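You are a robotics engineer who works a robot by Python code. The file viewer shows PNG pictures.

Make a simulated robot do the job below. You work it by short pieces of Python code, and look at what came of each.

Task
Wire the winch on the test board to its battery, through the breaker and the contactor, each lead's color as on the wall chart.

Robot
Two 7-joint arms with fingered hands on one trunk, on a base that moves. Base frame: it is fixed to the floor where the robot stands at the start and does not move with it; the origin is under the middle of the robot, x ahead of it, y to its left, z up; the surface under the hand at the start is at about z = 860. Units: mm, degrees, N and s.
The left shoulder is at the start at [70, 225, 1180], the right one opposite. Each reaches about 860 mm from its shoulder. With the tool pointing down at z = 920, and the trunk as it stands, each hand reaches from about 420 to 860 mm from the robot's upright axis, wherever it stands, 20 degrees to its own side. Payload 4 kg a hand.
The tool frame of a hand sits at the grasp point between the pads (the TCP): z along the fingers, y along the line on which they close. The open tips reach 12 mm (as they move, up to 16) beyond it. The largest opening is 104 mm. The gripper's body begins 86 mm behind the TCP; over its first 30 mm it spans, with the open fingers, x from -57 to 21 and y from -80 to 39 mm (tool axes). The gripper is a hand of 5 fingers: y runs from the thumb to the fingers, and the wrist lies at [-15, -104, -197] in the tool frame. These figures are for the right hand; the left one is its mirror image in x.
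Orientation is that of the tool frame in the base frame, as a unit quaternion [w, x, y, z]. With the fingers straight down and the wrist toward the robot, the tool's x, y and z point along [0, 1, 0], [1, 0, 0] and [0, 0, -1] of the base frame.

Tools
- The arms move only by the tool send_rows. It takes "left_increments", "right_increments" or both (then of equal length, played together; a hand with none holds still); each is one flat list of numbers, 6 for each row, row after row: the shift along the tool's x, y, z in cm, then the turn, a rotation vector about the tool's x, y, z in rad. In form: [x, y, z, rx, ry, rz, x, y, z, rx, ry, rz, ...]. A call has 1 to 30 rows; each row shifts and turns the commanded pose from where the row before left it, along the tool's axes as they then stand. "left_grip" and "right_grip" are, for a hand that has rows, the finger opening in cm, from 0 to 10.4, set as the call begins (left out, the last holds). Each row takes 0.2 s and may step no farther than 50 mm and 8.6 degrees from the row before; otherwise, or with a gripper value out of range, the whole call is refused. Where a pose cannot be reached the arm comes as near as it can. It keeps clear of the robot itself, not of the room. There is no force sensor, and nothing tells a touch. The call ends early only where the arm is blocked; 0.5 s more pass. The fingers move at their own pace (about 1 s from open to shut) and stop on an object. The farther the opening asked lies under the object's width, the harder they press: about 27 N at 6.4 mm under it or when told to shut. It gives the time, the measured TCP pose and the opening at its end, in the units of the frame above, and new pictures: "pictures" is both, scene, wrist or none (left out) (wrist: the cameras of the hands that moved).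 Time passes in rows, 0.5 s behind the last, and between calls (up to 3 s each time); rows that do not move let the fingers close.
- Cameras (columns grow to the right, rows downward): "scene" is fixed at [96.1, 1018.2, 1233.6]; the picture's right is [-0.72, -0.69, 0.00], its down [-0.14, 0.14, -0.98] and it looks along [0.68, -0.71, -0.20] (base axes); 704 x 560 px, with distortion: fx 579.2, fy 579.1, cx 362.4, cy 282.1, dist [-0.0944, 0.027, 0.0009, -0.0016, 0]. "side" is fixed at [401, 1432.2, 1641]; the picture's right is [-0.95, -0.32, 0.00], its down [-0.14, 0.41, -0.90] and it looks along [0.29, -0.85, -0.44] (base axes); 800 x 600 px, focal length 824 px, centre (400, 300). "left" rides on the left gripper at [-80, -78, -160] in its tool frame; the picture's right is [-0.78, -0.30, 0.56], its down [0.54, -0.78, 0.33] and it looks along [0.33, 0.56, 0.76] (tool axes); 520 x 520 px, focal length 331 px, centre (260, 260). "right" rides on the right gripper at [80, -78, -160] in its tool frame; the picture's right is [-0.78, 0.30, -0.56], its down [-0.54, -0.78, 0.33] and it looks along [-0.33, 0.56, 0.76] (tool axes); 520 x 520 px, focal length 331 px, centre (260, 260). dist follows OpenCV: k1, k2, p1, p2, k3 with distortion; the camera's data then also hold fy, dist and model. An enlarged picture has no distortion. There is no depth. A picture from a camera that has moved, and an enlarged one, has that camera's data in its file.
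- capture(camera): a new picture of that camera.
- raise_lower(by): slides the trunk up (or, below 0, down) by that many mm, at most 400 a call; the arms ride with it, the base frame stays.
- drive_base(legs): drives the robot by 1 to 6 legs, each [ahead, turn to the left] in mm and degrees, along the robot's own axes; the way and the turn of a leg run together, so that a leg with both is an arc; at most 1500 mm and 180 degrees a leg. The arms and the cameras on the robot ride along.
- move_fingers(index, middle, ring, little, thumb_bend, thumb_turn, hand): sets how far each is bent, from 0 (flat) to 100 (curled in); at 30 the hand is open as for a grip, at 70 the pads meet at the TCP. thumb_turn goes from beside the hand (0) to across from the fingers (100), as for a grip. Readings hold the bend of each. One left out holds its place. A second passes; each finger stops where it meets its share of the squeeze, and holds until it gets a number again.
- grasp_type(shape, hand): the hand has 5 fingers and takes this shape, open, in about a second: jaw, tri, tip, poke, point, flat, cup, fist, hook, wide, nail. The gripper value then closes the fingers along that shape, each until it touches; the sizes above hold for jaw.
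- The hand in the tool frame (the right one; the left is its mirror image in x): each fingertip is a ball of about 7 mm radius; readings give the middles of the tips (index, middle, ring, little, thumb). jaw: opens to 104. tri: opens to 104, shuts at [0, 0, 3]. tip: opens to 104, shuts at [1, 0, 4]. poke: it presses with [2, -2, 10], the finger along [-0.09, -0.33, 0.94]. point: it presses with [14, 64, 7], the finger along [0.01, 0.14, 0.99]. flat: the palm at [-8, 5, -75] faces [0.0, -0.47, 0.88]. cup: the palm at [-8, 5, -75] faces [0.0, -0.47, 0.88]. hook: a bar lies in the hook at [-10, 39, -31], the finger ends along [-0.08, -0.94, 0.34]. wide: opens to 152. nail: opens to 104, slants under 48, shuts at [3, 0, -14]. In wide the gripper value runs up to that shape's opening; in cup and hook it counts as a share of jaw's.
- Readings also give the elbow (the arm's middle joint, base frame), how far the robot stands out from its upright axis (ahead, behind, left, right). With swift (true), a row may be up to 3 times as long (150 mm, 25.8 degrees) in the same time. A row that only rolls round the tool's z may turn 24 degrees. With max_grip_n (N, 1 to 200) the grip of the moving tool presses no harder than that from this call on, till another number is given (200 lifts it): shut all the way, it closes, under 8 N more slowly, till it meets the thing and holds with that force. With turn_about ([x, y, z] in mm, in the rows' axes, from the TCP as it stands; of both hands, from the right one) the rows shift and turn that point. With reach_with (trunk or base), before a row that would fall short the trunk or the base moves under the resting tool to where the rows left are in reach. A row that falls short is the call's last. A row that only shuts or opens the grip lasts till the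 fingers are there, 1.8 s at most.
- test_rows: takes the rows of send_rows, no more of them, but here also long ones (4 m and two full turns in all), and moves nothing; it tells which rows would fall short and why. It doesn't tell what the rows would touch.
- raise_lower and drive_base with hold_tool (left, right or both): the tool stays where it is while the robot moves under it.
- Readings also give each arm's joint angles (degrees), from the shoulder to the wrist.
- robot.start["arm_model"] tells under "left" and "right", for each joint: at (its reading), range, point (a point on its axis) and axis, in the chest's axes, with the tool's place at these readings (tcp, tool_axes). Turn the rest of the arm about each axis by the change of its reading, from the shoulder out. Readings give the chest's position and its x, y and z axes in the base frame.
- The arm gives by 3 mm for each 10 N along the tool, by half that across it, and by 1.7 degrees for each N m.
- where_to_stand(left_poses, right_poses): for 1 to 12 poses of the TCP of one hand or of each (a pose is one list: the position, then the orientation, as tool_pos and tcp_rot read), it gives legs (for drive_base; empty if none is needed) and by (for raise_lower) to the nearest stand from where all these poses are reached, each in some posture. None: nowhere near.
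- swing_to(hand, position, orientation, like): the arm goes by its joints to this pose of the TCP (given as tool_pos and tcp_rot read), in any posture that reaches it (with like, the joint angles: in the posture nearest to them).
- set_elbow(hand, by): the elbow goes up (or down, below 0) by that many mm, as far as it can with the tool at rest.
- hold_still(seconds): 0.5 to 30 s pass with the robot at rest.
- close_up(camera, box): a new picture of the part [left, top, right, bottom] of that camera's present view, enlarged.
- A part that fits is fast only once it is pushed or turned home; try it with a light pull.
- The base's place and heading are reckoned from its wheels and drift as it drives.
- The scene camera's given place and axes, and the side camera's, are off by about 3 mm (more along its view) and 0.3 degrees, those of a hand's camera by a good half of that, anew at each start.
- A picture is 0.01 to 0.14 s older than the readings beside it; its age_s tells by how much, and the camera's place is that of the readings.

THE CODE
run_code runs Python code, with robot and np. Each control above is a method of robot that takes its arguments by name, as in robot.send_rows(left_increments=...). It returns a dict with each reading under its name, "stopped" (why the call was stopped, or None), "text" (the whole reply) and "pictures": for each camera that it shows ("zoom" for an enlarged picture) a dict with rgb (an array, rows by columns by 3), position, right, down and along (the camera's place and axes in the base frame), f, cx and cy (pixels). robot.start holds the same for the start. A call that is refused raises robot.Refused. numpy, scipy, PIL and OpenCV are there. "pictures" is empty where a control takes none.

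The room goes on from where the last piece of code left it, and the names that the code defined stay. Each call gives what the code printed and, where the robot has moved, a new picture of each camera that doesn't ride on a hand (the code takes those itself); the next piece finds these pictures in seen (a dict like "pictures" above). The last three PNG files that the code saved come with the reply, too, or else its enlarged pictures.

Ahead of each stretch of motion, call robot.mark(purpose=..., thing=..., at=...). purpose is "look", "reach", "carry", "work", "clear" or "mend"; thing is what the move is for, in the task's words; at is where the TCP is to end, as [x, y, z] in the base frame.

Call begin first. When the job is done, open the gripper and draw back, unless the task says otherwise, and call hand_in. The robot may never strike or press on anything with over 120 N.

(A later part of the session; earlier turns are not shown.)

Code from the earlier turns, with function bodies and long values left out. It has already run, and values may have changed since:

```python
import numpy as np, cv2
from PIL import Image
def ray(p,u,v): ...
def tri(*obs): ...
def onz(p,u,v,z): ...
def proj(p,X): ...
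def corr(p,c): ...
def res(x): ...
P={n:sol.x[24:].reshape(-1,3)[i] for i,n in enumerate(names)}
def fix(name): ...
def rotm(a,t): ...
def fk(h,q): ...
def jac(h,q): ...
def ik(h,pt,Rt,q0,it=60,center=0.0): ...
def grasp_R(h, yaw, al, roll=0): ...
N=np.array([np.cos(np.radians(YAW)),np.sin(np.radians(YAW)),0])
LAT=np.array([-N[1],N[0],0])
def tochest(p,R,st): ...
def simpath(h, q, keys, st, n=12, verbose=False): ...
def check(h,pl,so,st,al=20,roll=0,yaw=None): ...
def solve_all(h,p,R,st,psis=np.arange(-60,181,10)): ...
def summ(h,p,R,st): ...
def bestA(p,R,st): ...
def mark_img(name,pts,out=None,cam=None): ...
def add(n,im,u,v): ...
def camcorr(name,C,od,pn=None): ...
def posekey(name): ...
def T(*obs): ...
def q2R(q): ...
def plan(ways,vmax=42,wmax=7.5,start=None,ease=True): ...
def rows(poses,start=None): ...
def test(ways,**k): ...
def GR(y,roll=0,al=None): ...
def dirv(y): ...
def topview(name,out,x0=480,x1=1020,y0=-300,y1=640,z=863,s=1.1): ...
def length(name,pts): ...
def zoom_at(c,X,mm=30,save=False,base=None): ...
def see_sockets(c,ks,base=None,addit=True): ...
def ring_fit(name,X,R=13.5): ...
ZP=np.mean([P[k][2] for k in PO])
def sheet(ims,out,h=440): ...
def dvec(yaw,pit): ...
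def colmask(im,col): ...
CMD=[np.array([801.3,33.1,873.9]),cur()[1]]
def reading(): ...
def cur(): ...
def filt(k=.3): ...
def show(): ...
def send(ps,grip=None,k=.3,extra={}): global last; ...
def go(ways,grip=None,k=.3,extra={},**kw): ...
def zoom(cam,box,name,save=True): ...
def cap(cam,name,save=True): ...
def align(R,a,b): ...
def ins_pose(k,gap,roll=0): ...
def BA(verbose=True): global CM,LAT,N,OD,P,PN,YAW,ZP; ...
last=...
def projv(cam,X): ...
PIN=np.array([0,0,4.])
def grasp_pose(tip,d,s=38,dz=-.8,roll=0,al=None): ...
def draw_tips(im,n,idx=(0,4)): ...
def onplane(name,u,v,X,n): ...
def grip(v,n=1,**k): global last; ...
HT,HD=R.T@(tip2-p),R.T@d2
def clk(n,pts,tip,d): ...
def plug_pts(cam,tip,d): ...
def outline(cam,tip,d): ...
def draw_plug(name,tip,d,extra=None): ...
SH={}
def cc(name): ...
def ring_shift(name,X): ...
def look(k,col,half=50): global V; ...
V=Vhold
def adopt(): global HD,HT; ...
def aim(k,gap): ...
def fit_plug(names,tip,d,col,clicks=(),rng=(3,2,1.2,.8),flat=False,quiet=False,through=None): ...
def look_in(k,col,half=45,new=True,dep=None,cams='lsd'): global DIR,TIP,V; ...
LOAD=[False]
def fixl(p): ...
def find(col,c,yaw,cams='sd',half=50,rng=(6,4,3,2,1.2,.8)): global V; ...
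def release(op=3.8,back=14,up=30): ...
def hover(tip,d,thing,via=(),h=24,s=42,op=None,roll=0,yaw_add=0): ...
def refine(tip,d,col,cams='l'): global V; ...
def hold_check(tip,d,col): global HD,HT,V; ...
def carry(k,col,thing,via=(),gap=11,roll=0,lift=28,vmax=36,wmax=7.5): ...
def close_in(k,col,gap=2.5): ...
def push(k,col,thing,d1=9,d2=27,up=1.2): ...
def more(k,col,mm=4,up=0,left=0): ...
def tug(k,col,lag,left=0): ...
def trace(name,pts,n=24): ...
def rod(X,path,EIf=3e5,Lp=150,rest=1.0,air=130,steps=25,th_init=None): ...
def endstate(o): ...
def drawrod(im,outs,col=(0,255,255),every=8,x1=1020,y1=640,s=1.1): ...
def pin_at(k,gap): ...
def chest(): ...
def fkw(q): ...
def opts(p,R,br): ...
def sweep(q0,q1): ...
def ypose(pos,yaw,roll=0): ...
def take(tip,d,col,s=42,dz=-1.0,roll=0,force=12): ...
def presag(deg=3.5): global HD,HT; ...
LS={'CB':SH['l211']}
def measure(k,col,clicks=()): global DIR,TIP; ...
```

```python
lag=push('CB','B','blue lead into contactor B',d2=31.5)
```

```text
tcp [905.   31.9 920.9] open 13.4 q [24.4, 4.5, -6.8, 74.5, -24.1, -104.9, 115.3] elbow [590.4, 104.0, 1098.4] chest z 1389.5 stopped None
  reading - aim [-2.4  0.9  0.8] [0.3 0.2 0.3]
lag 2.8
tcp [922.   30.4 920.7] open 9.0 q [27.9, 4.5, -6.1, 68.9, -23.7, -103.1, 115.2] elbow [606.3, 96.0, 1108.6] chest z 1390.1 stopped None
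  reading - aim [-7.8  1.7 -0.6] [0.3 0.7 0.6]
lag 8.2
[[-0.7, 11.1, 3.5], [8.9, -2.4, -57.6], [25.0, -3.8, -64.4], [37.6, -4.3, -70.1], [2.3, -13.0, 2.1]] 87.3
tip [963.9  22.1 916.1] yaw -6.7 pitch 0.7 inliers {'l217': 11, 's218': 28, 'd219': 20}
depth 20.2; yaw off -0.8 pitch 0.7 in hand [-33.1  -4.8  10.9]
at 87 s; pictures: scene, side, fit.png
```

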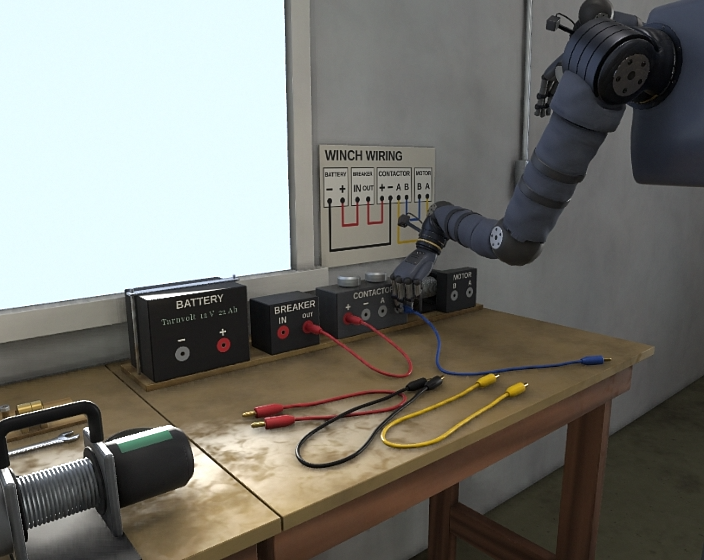

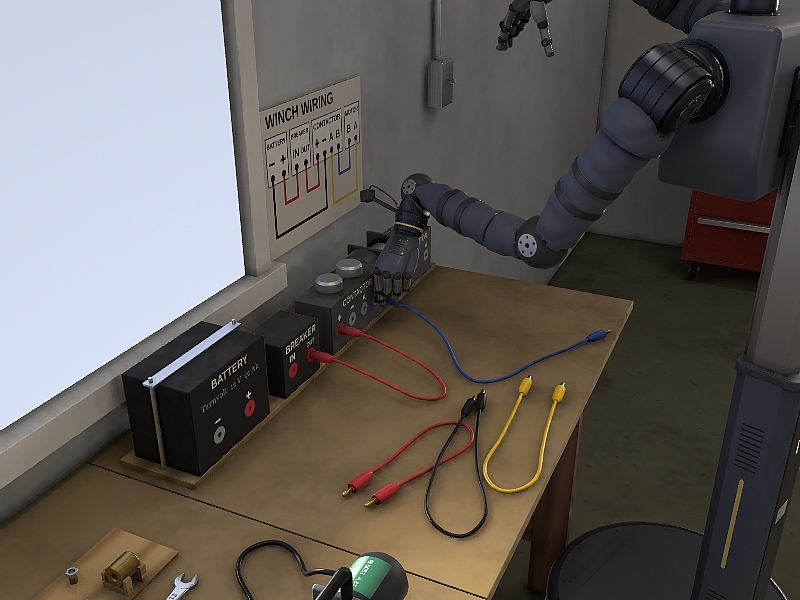

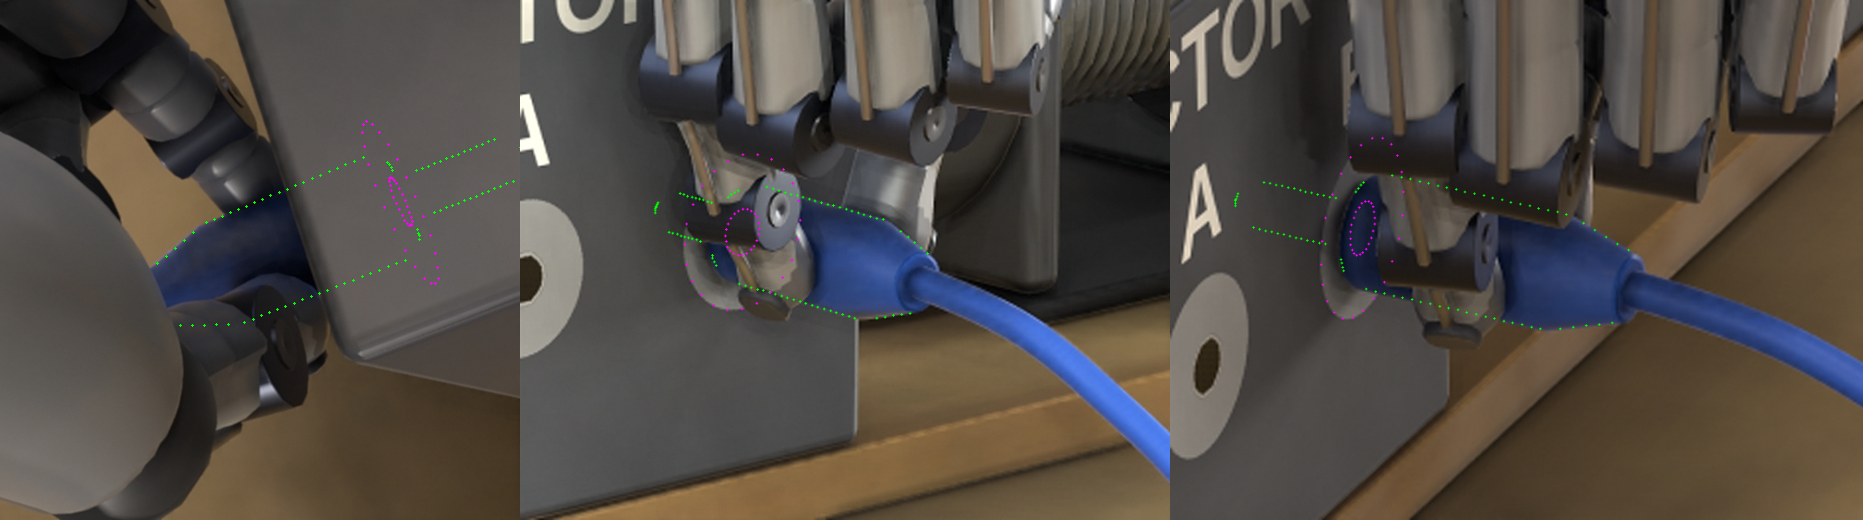

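```python
tug('CB','B',lag+.5)
zoom('side',[200,230,640,560],'d11',save=False);topview('d11','top',x0=440,x1=980)
c=onz(cc('d0'),598,336,ZP);print(c);tip,d=find('B',c[:2],-112)
pg,Rg=grasp_pose(tip,d,s=42);opts(pg,Rg,-1)
test([(cur()[0]-14*N+[0,0,30],cur()[1]),(pg+[0,0,50],Rg),(pg,Rg)])
```

```text
tcp [918.6  30.9 920.6] open 10.7 q [26.1, 4.5, -6.2, 72.2, -24.1, -103.7, 115.0] elbow [599.3, 99.2, 1103.5] chest z 1390.0 stopped None
  reading - aim [ 1.   1.  -0.7] [ 0.1 -0.2  0.3]
[[-0.7, 11.1, 3.5], [9.3, -2.4, -58.5], [25.0, -3.8, -64.4], [37.6, -4.3, -70.1], [-0.8, -15.0, 3.4]] 88.2
tip [963.9  23.3 915.9] yaw -3.3 pitch -0.2 inliers {'l220': 14, 's221': 30, 'd222': 21}
depth 20.0; yaw off 2.6 pitch -0.2 in hand [-45.   -4.5  12.9]
[504.1 -49.7 869.8]
tip [483.  -80.1 869.8] yaw -127.0 pitch -0.0 inliers {'s223': 64, 'd224': 75}
  psi -20 m 14 [-49  -9  -3 122  27 -45 -27] [ 208.  198. 1161.]
  psi 0 m 19 [-47   8 -14 122  17 -38  -2] [ 255.  279. 1151.]
  psi 20 m 21 [-40  24 -26 122   1 -35  29] [ 326.  339. 1146.]
  psi 40 m 5 [151 142 137 122 -15 -37  59] [ 414.  372. 1149.]
  psi 40 m 21 [-29  38 -43 122 -15 -37  59] [ 414.  372. 1149.]
  psi 60 m 0 [170 132 113 122 -26 -44  85] [ 507.  373. 1158.]
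  psi 60 m 21 [-10  48 -67 122 -26 -44  85] [ 507.  373. 1158.]
  psi 80 m 21 [ 16  51 -97 122 -32 -52 107] [ 595.  343. 1172.]
  psi 100 m 21 [  39   44 -125  122  -33  -62  125] [ 666.  285. 1191.]
  psi 120 m 1 [  54   32 -145  122  -31  -72  141] [ 713.  205. 1210.]
21 every row is in reach
left fingertips at the last pose, as now bent (base frame): [[517.0, -54.0, 870.0], [525.0, -22.0, 925.0], [534.0, -7.0, 925.0], [540.0, 4.0, 926.0], [496.0, -38.0, 870.0]]
at 88 s; pictures: scene, side, top.png, fit.png
```

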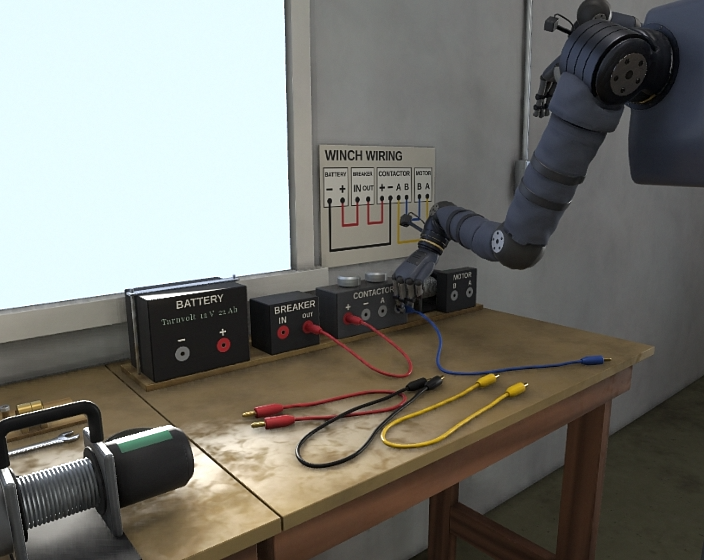

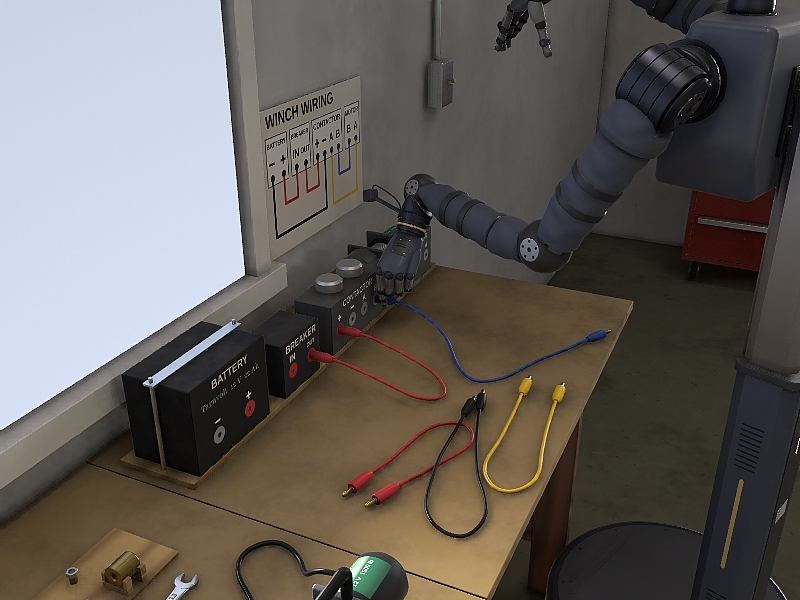

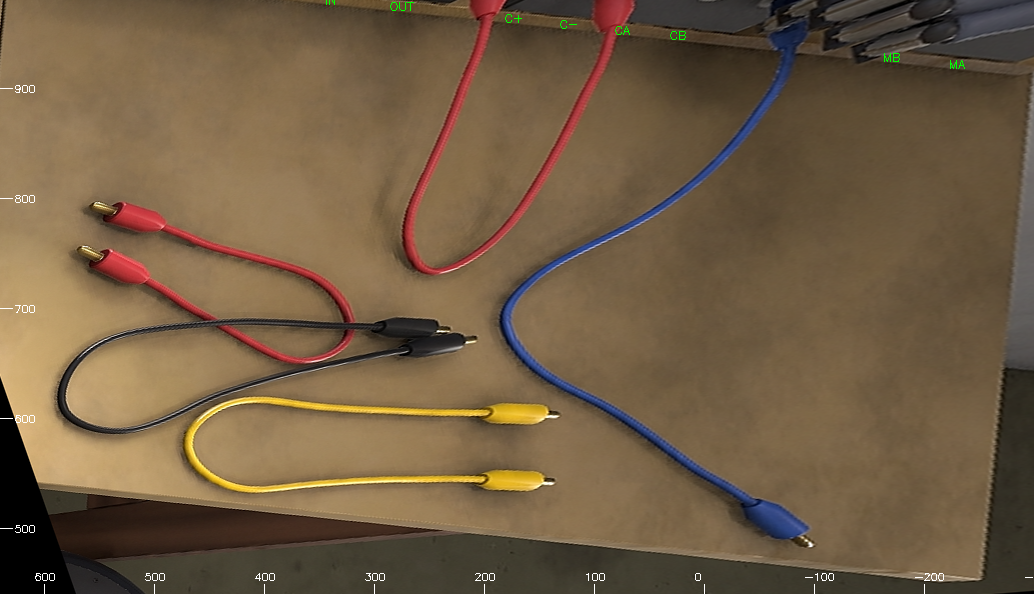

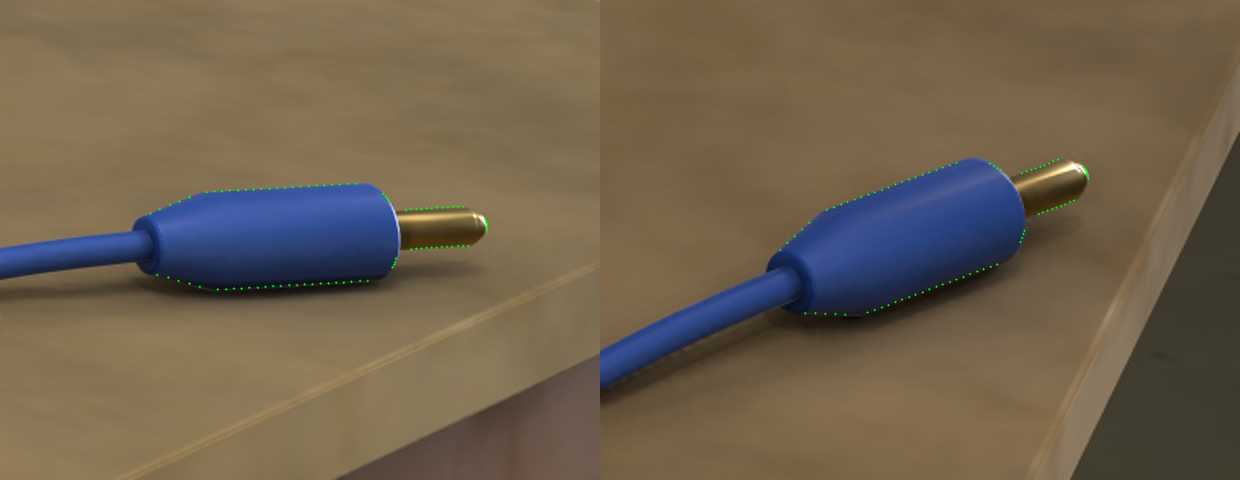

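```python
release();ok=hover(tip,d,"blue lead's other plug")
if ok:
    look_in('CB','B',dep=20,cams='sd');Image.open('fit.png').save('b.png');tip,d=refine(tip,d,'B')
```

```text
tcp [903.7  30.2 948.9] open 39.2 q [24.6, 5.4, -7.3, 80.0, -23.5, -109.9, 113.4] elbow [590.9, 107.3, 1100.0] chest z 1390.4 stopped None
  reading - aim [-0.  -1.2 -2.4] [0.1 0.1 0.4]
tcp [509.6 -44.5 897.2] open 39.2 q [-24.6, 43.7, -49.3, 127.3, -18.1, -42.3, 67.4] elbow [447.5, 380.7, 1157.0] chest z 1390.4 stopped None
  reading - aim [0.5 0.9 0.4] [0.1 0.  0.2]
tip [963.   22.5 915.8] yaw -5.7 pitch -0.5 inliers {'s225': 49, 'd226': 50}
depth 19.3; yaw off 0.2 pitch -0.5 in hand [ 300.6  322.1 -129.5]
tip [483.  -81.7 869.8] yaw -127.0 pitch -0.0 inliers {'l227': 86}
moved by [ 0.  -1.6  0. ]
at 95 s; pictures: scene, side, b.png, fit.png
```

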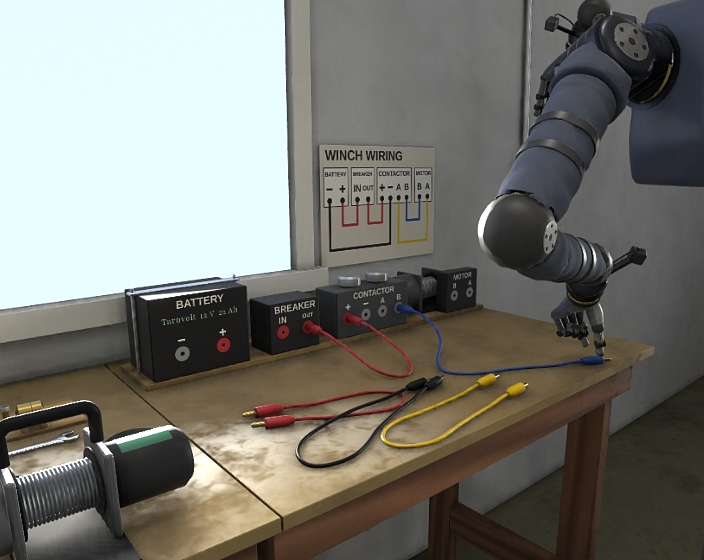

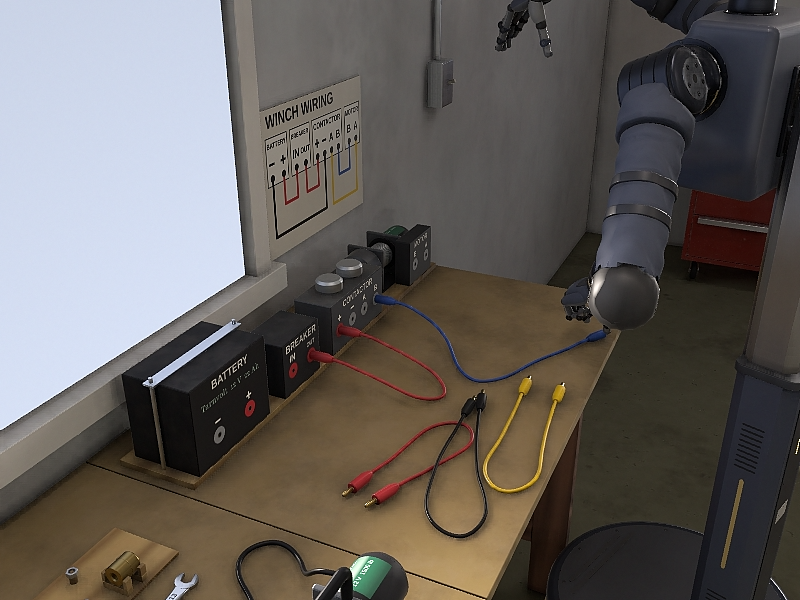

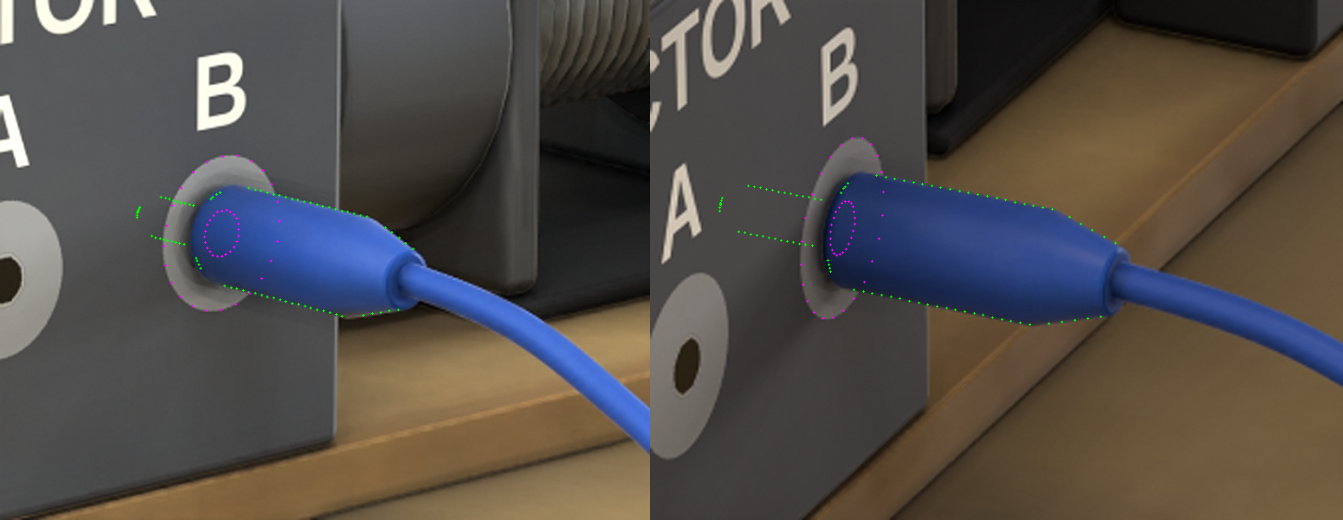

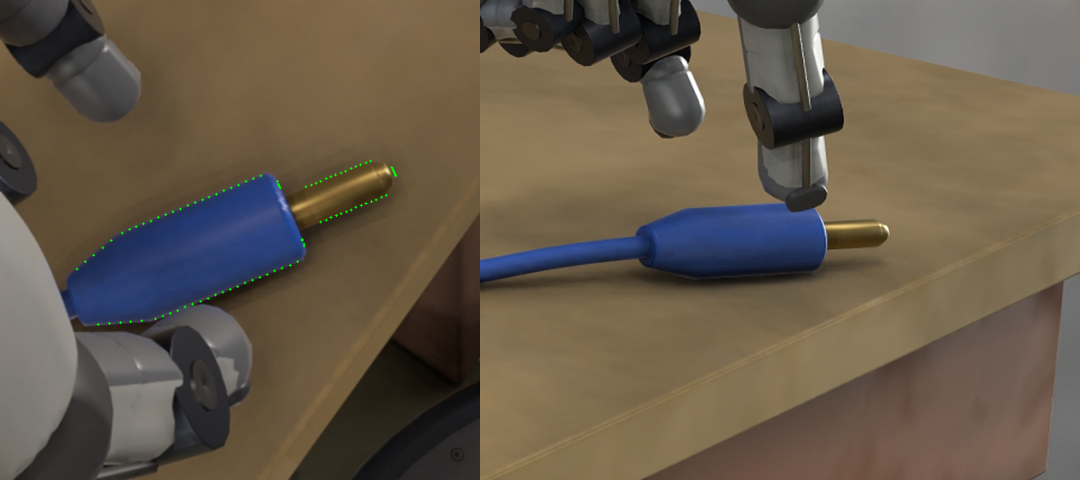

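```python
AL=25;take(tip,d,'B')
```

```text
tcp [509.9 -46.3 872.8] open 39.2 q [-24.1, 43.4, -48.4, 120.6, -16.1, -32.3, 70.0] elbow [447.0, 379.7, 1157.3] chest z 1390.4 stopped None
  reading - aim [0.6 0.5 0.4] [ 0.1 -0.2  0. ]
tcp [510.8 -45.5 873.1] open 16.3 q [-24.3, 43.6, -48.2, 120.8, -16.2, -32.3, 70.1] elbow [448.0, 383.1, 1158.6] chest z 1390.3 stopped None
  reading - aim [ 1.4  1.2 -0.4] [-0.  -0.2  0.2]
[[-0.7, 13.0, 4.2], [8.3, -4.1, -47.0], [24.8, -7.0, -54.2], [36.1, -7.8, -61.9], [-0.8, -18.0, 3.5]] [64.0, 93.0, 95.0, 96.0, 62.0, 100.0] 97.2
tip [482.2 -81.3 869.8] yaw -128.2 pitch -0.0 inliers {'l229': 73}
in hand [-38.6  -1.1  22. ] [-90.6  -2.1  42.2]
at 97 s; pictures: scene, side, fit.png
```

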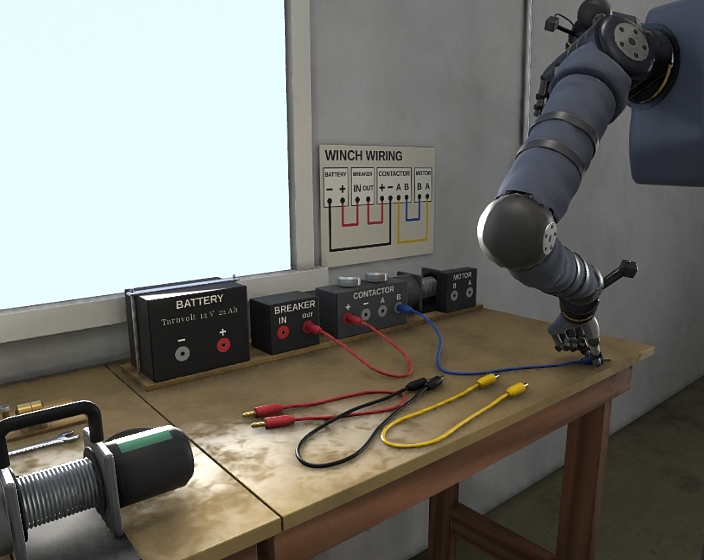

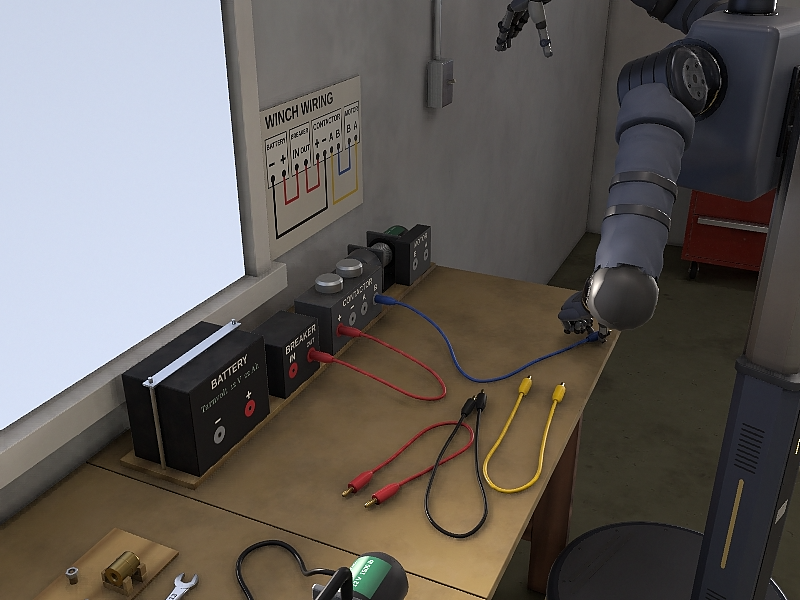

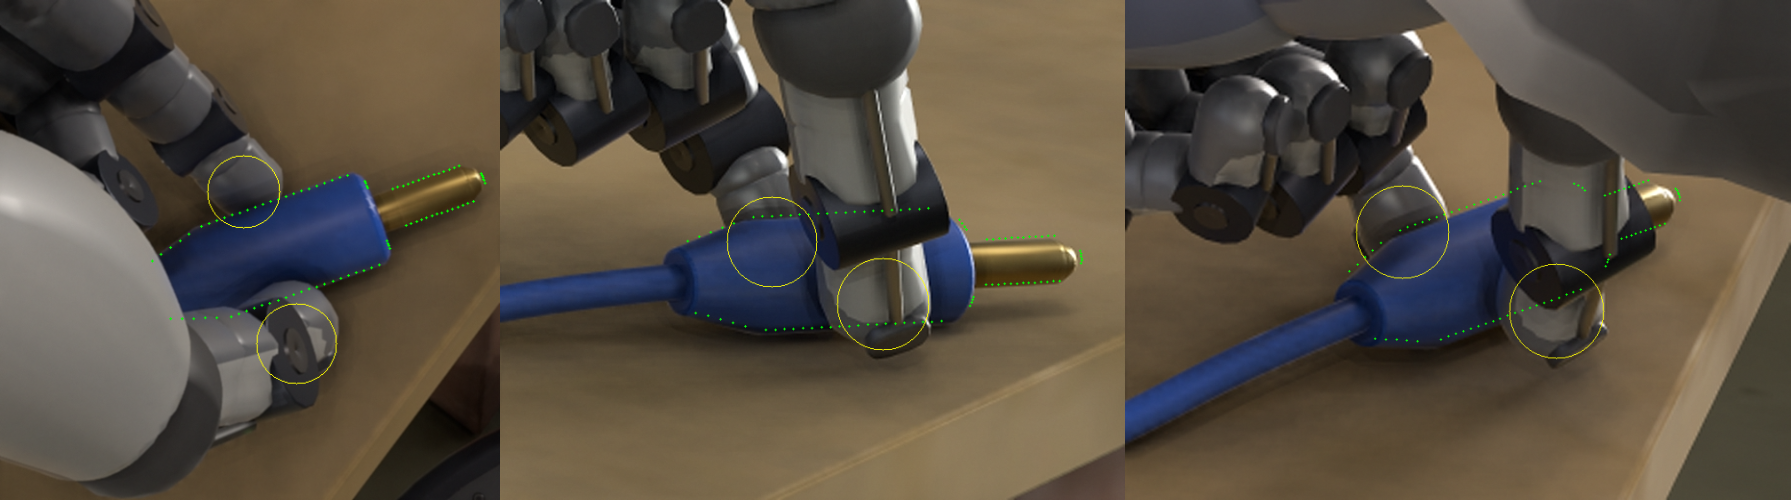

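```python
p,R=cur();send([(p+[0,0,.7],R),(p+[0,0,.7],R)],grip=0.0,k=.1);hold_check(tip,d,'B')
```

```text
tcp [510.4 -45.3 875.1] open 9.5 q [-24.3, 43.8, -48.2, 121.2, -16.0, -32.6, 70.0] elbow [448.0, 383.1, 1158.6] chest z 1390.3 stopped None
  reading - aim [0.8 1.2 1. ] [-0.  -0.1  0.2]
[[-1.3, 10.3, 4.5], [8.0, -3.9, -53.3], [24.3, -7.2, -61.6], [35.8, -7.9, -67.1], [-0.6, -15.0, 3.6]] [66.0, 97.0, 99.0, 100.0, 64.0, 100.0] 98.2
tip [481.6 -80.7 869.8] yaw -130.0 pitch -0.0 inliers {'l232': 73}
in hand [-38.3  -1.8  22.7] [-90.5  -5.3  42.1]
at 98 s; pictures: scene, side, fit.png
```

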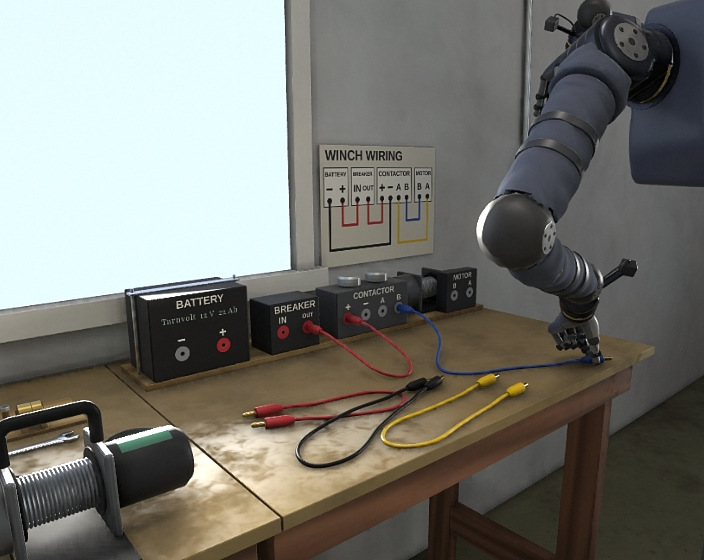

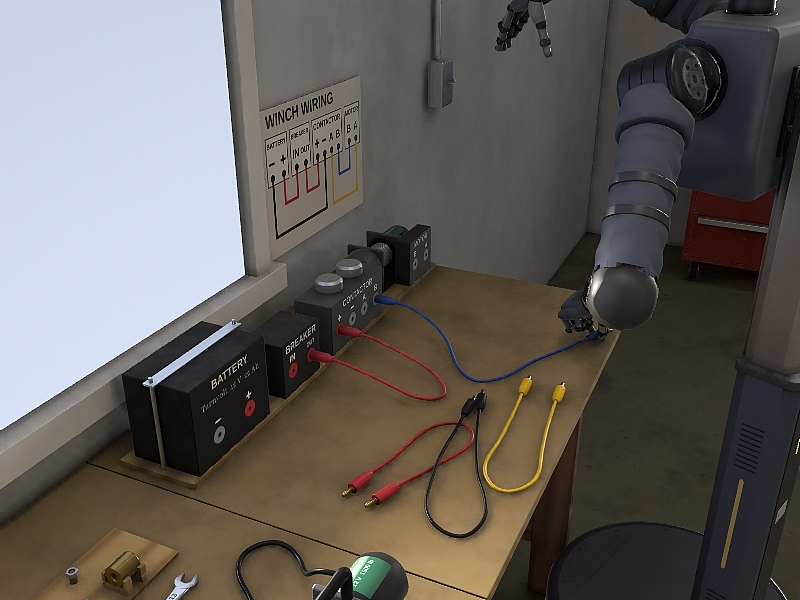

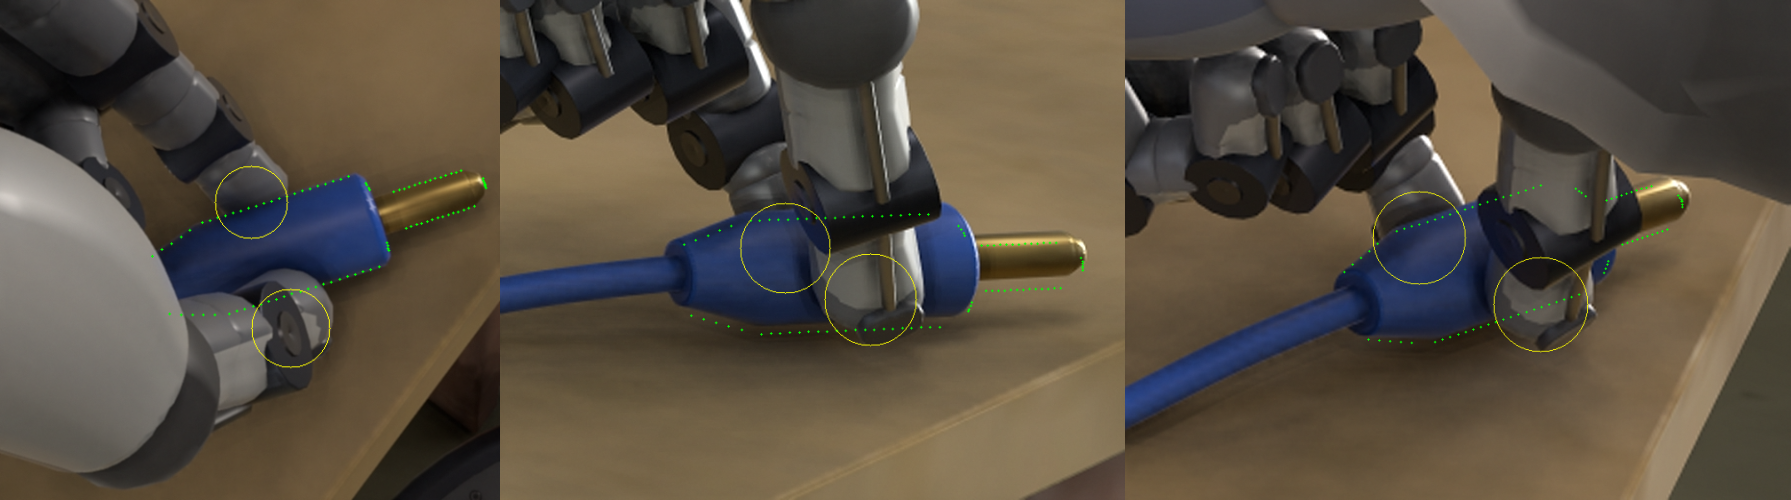

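```python
def hand_fit(col):
    global HT,HD
    p,R=cur();t,dd=fit_plug(V,p+R@HT+[0,0,1],R@HD,col);HT,HD=R.T@(t-p),R.T@dd;print('in hand',HT,HD*100)
def presag(deg=4):
    global HT,HD
    Q=rotm([0,1,0],np.radians(-deg))
    if (Q@HD)[2]>HD[2]:Q=Q.T
    HT=PIN+Q@(HT-PIN);HD=Q@HD
hand_fit('B');presag(4)
ok=carry('MB','B','blue lead to motor B',via=[ypose((690,-150,935),-70,-10)],roll=-18,lift=30,wmax=8)
zoom('side',[200,230,640,560],'d11',save=False);topview('d11','top')
```

```text
tip [481.3 -80.2 871.4] yaw -129.5 pitch -0.1 inliers {'l232': 72, 's233': 64, 'd234': 51}
in hand [-38.7  -2.4  21.2] [-90.5  -4.5  42.3]
20 rows
tcp [ 869.1 -161.9  917.1] open 9.9 q [32.0, -1.4, -33.3, 65.7, -9.5, -99.4, 148.5] elbow [603.5, 49.3, 1118.2] chest z 1389.9 stopped None
  reading - aim [-0.3  0.7 -1.5] [ 0.1  0.3 -0.2]
[[-3.1, 9.7, 4.3], [8.1, -2.2, -58.8], [24.4, -3.8, -66.7], [36.9, -5.9, -70.5], [-1.8, -14.9, 3.1]] 102.6
ring shifts [([0.7, 0.2], 0.46), ([-0.1, 0.0], 0.72), ([0.0, 0.0], 0.44)]
tip [ 913.8 -171.1  912.8] yaw -5.6 pitch -1.0 inliers {'l235': 62, 's236': 49, 'd237': 58}
tip to socket: along -9.8 left -2.6 up -3.1; yaw off 0.3 pitch -1.0 in hand [-39.8  -4.3  22. ] [-92.8  -3.4  37. ]
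at 103 s; pictures: scene, side, fit.png, top.png
```

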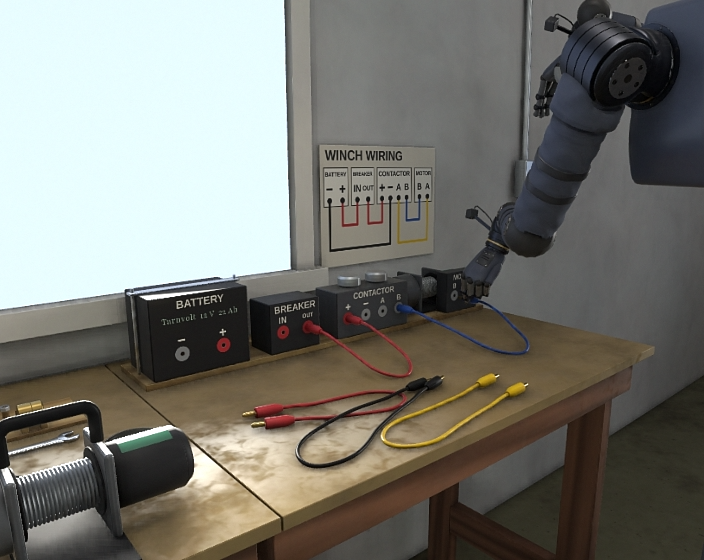

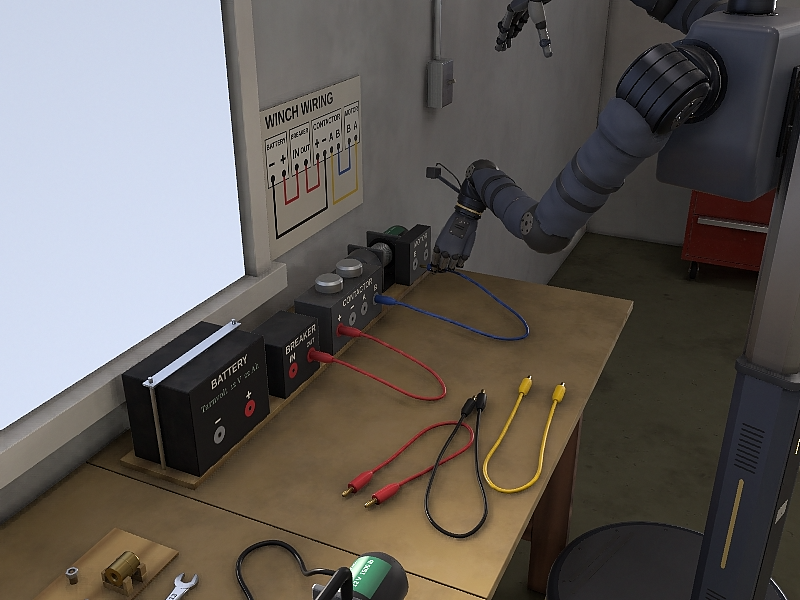

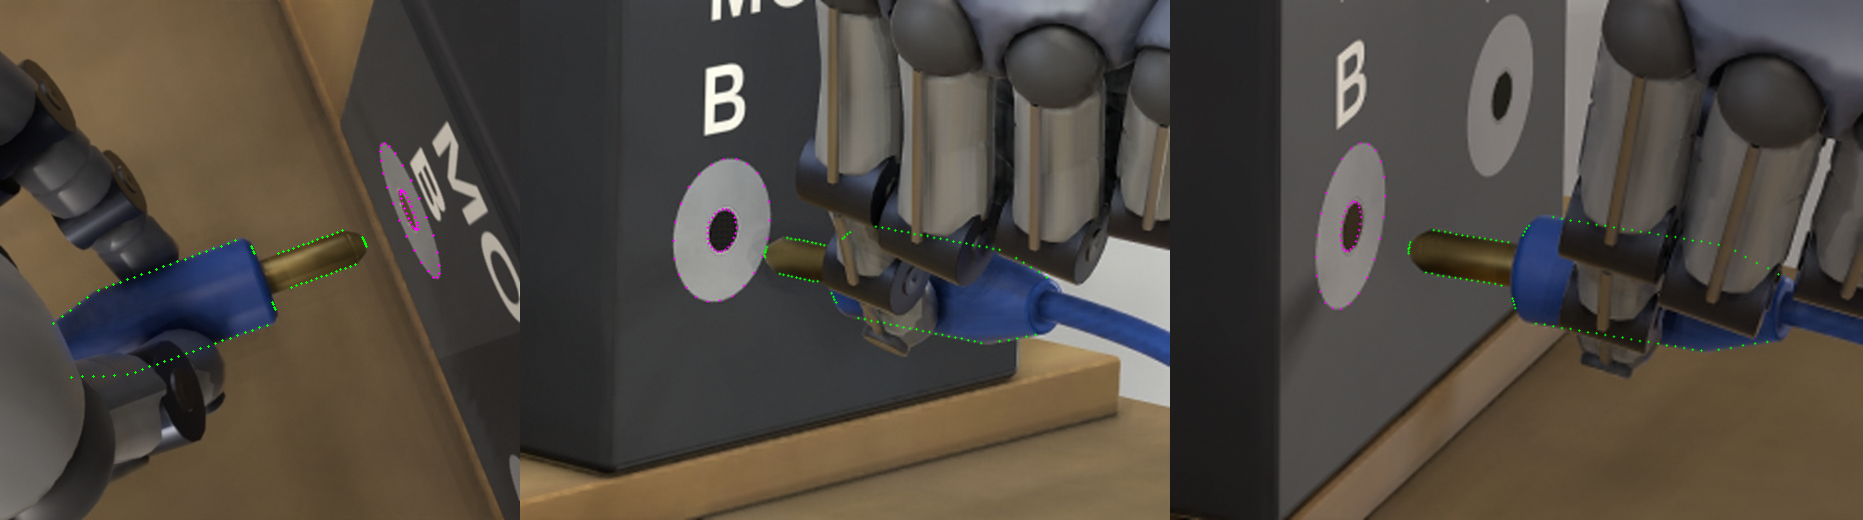

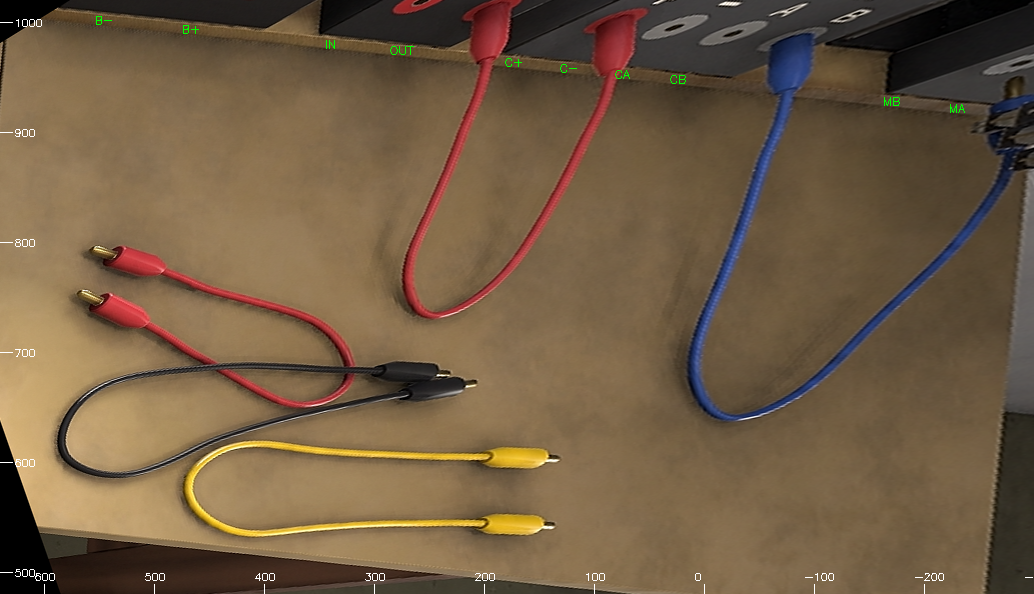

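```python
close_in('MB','B')
```

```text
tcp [ 876.9 -160.2  920. ] open 9.9 q [32.3, -1.0, -33.1, 65.7, -9.9, -98.4, 148.5] elbow [609.1, 53.3, 1121.4] chest z 1389.9 stopped None
  reading - aim [ 0.1  0.  -0.5] [-0.3  0.1  0.3]
[[-3.1, 9.7, 4.3], [8.1, -2.2, -58.8], [24.4, -3.8, -66.7], [36.9, -5.9, -70.5], [-2.0, -16.2, 3.3]] 103.8
ring shifts [([-0.3, -0.7], 0.43), ([-0.1, 0.0], 0.65), ([0.0, 0.0], 0.39)]
tip [ 921.2 -170.2  917. ] yaw -5.7 pitch 0.4 inliers {'l238': 59, 's239': 44, 'd240': 50}
tip to socket: along -2.5 left -1.0 up 1.1; yaw off 0.2 pitch 0.4 in hand [-40.1  -5.5  21.3] [-93.1  -3.3  36.3]
at 104 s; pictures: scene, side, fit.png
```

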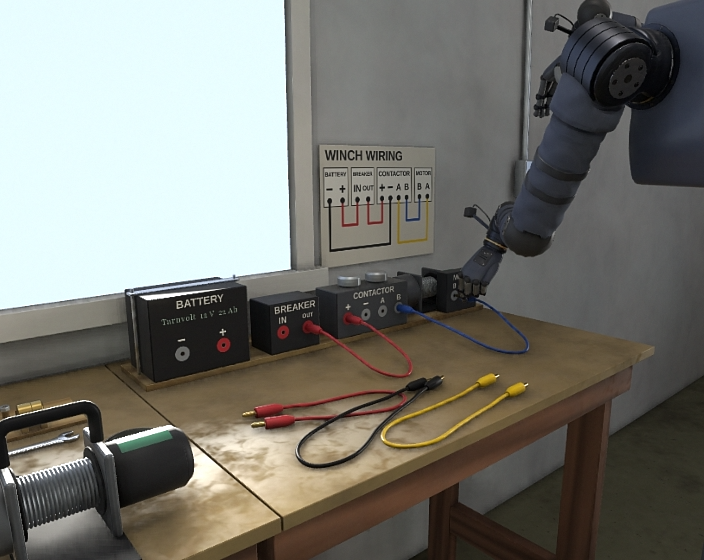

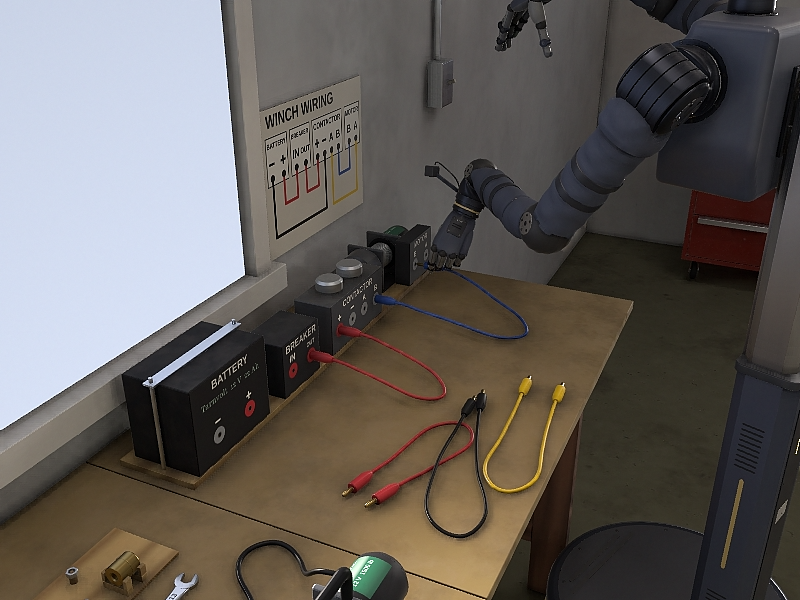

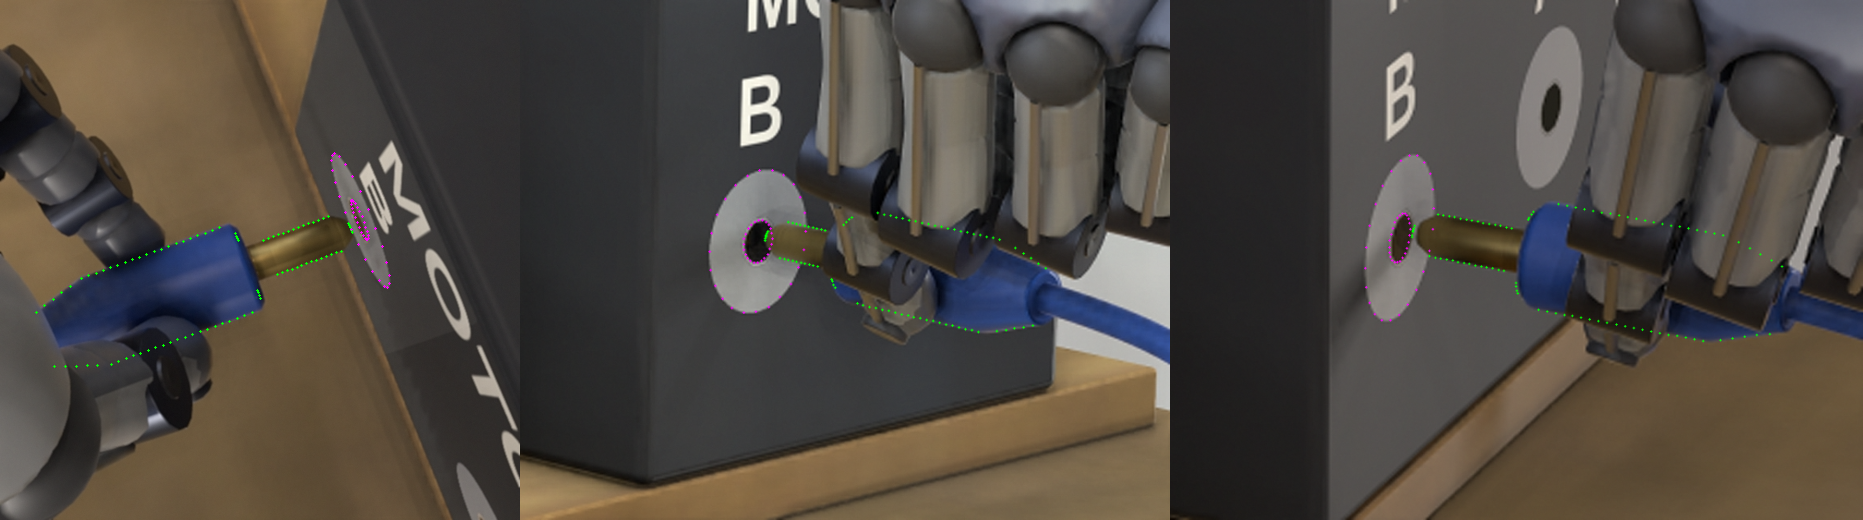

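```python
def push(k,col,thing,d1=9,d2=31.5,up=1.0):
    adopt();pt,Rt=aim(k,-d1);robot.mark(purpose='work',thing=thing,at=[float(v) for v in pt+(20-d1)*N])
    e0=reading()[0]-CMD[0]
    send([(pt-(d1+.5)*N,Rt),(pt-(d1-4)*N,Rt),(pt,Rt)],k=0)
    lag=-(reading()[0]-CMD[0]-e0)@N;print('lag',round(lag,1))
    if lag<4.5:
        p,R=cur();send([(p+(d2-d1)*s*N+[0,0,up*min(1,2*s)],R) for s in (.1,.35,.6,.82,1)],grip=0.0,k=0,extra=dict(max_grip_n=27))
        print('lag',round(-(reading()[0]-CMD[0]-e0)@N,1))
    LOAD[0]=True;print(last['left_fingertips'],last['t']);look_in(k,col,dep=18 if lag<4.5 else 2,half=42);LOAD[0]=False
    return -(reading()[0]-CMD[0]-e0)@N
lag=push('MB','B','blue lead into motor B')
```

```text
tcp [ 887.4 -160.4  919.3] open 9.9 q [34.0, -1.3, -32.5, 62.6, -9.5, -97.3, 147.6] elbow [611.7, 49.7, 1127.7] chest z 1389.4 stopped None
  reading - aim [-0.9 -0.1 -0.4] [0.  0.2 0.4]
lag 1.1
tcp [ 903.3 -163.1  919.8] open 7.6 q [37.0, -2.0, -31.5, 57.5, -8.8, -95.0, 146.6] elbow [625.8, 40.9, 1134.9] chest z 1389.0 stopped None
  reading - aim [-7.4 -0.5 -0.9] [0.1 0.5 0.2]
lag 7.5
[[-0.9, 10.6, 3.6], [8.1, -2.2, -58.8], [25.5, -3.8, -66.1], [36.9, -5.9, -70.5], [0.9, -13.5, 2.4]] 106.2
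tip [ 943.  -172.5  915.5] yaw -9.2 pitch -1.1 inliers {'l241': 10, 's242': 21, 'd243': 14}
depth 19.4; yaw off -3.3 pitch -1.1 in hand [-28.2  -5.8  18.4]
at 106 s; pictures: scene, side, fit.png
```

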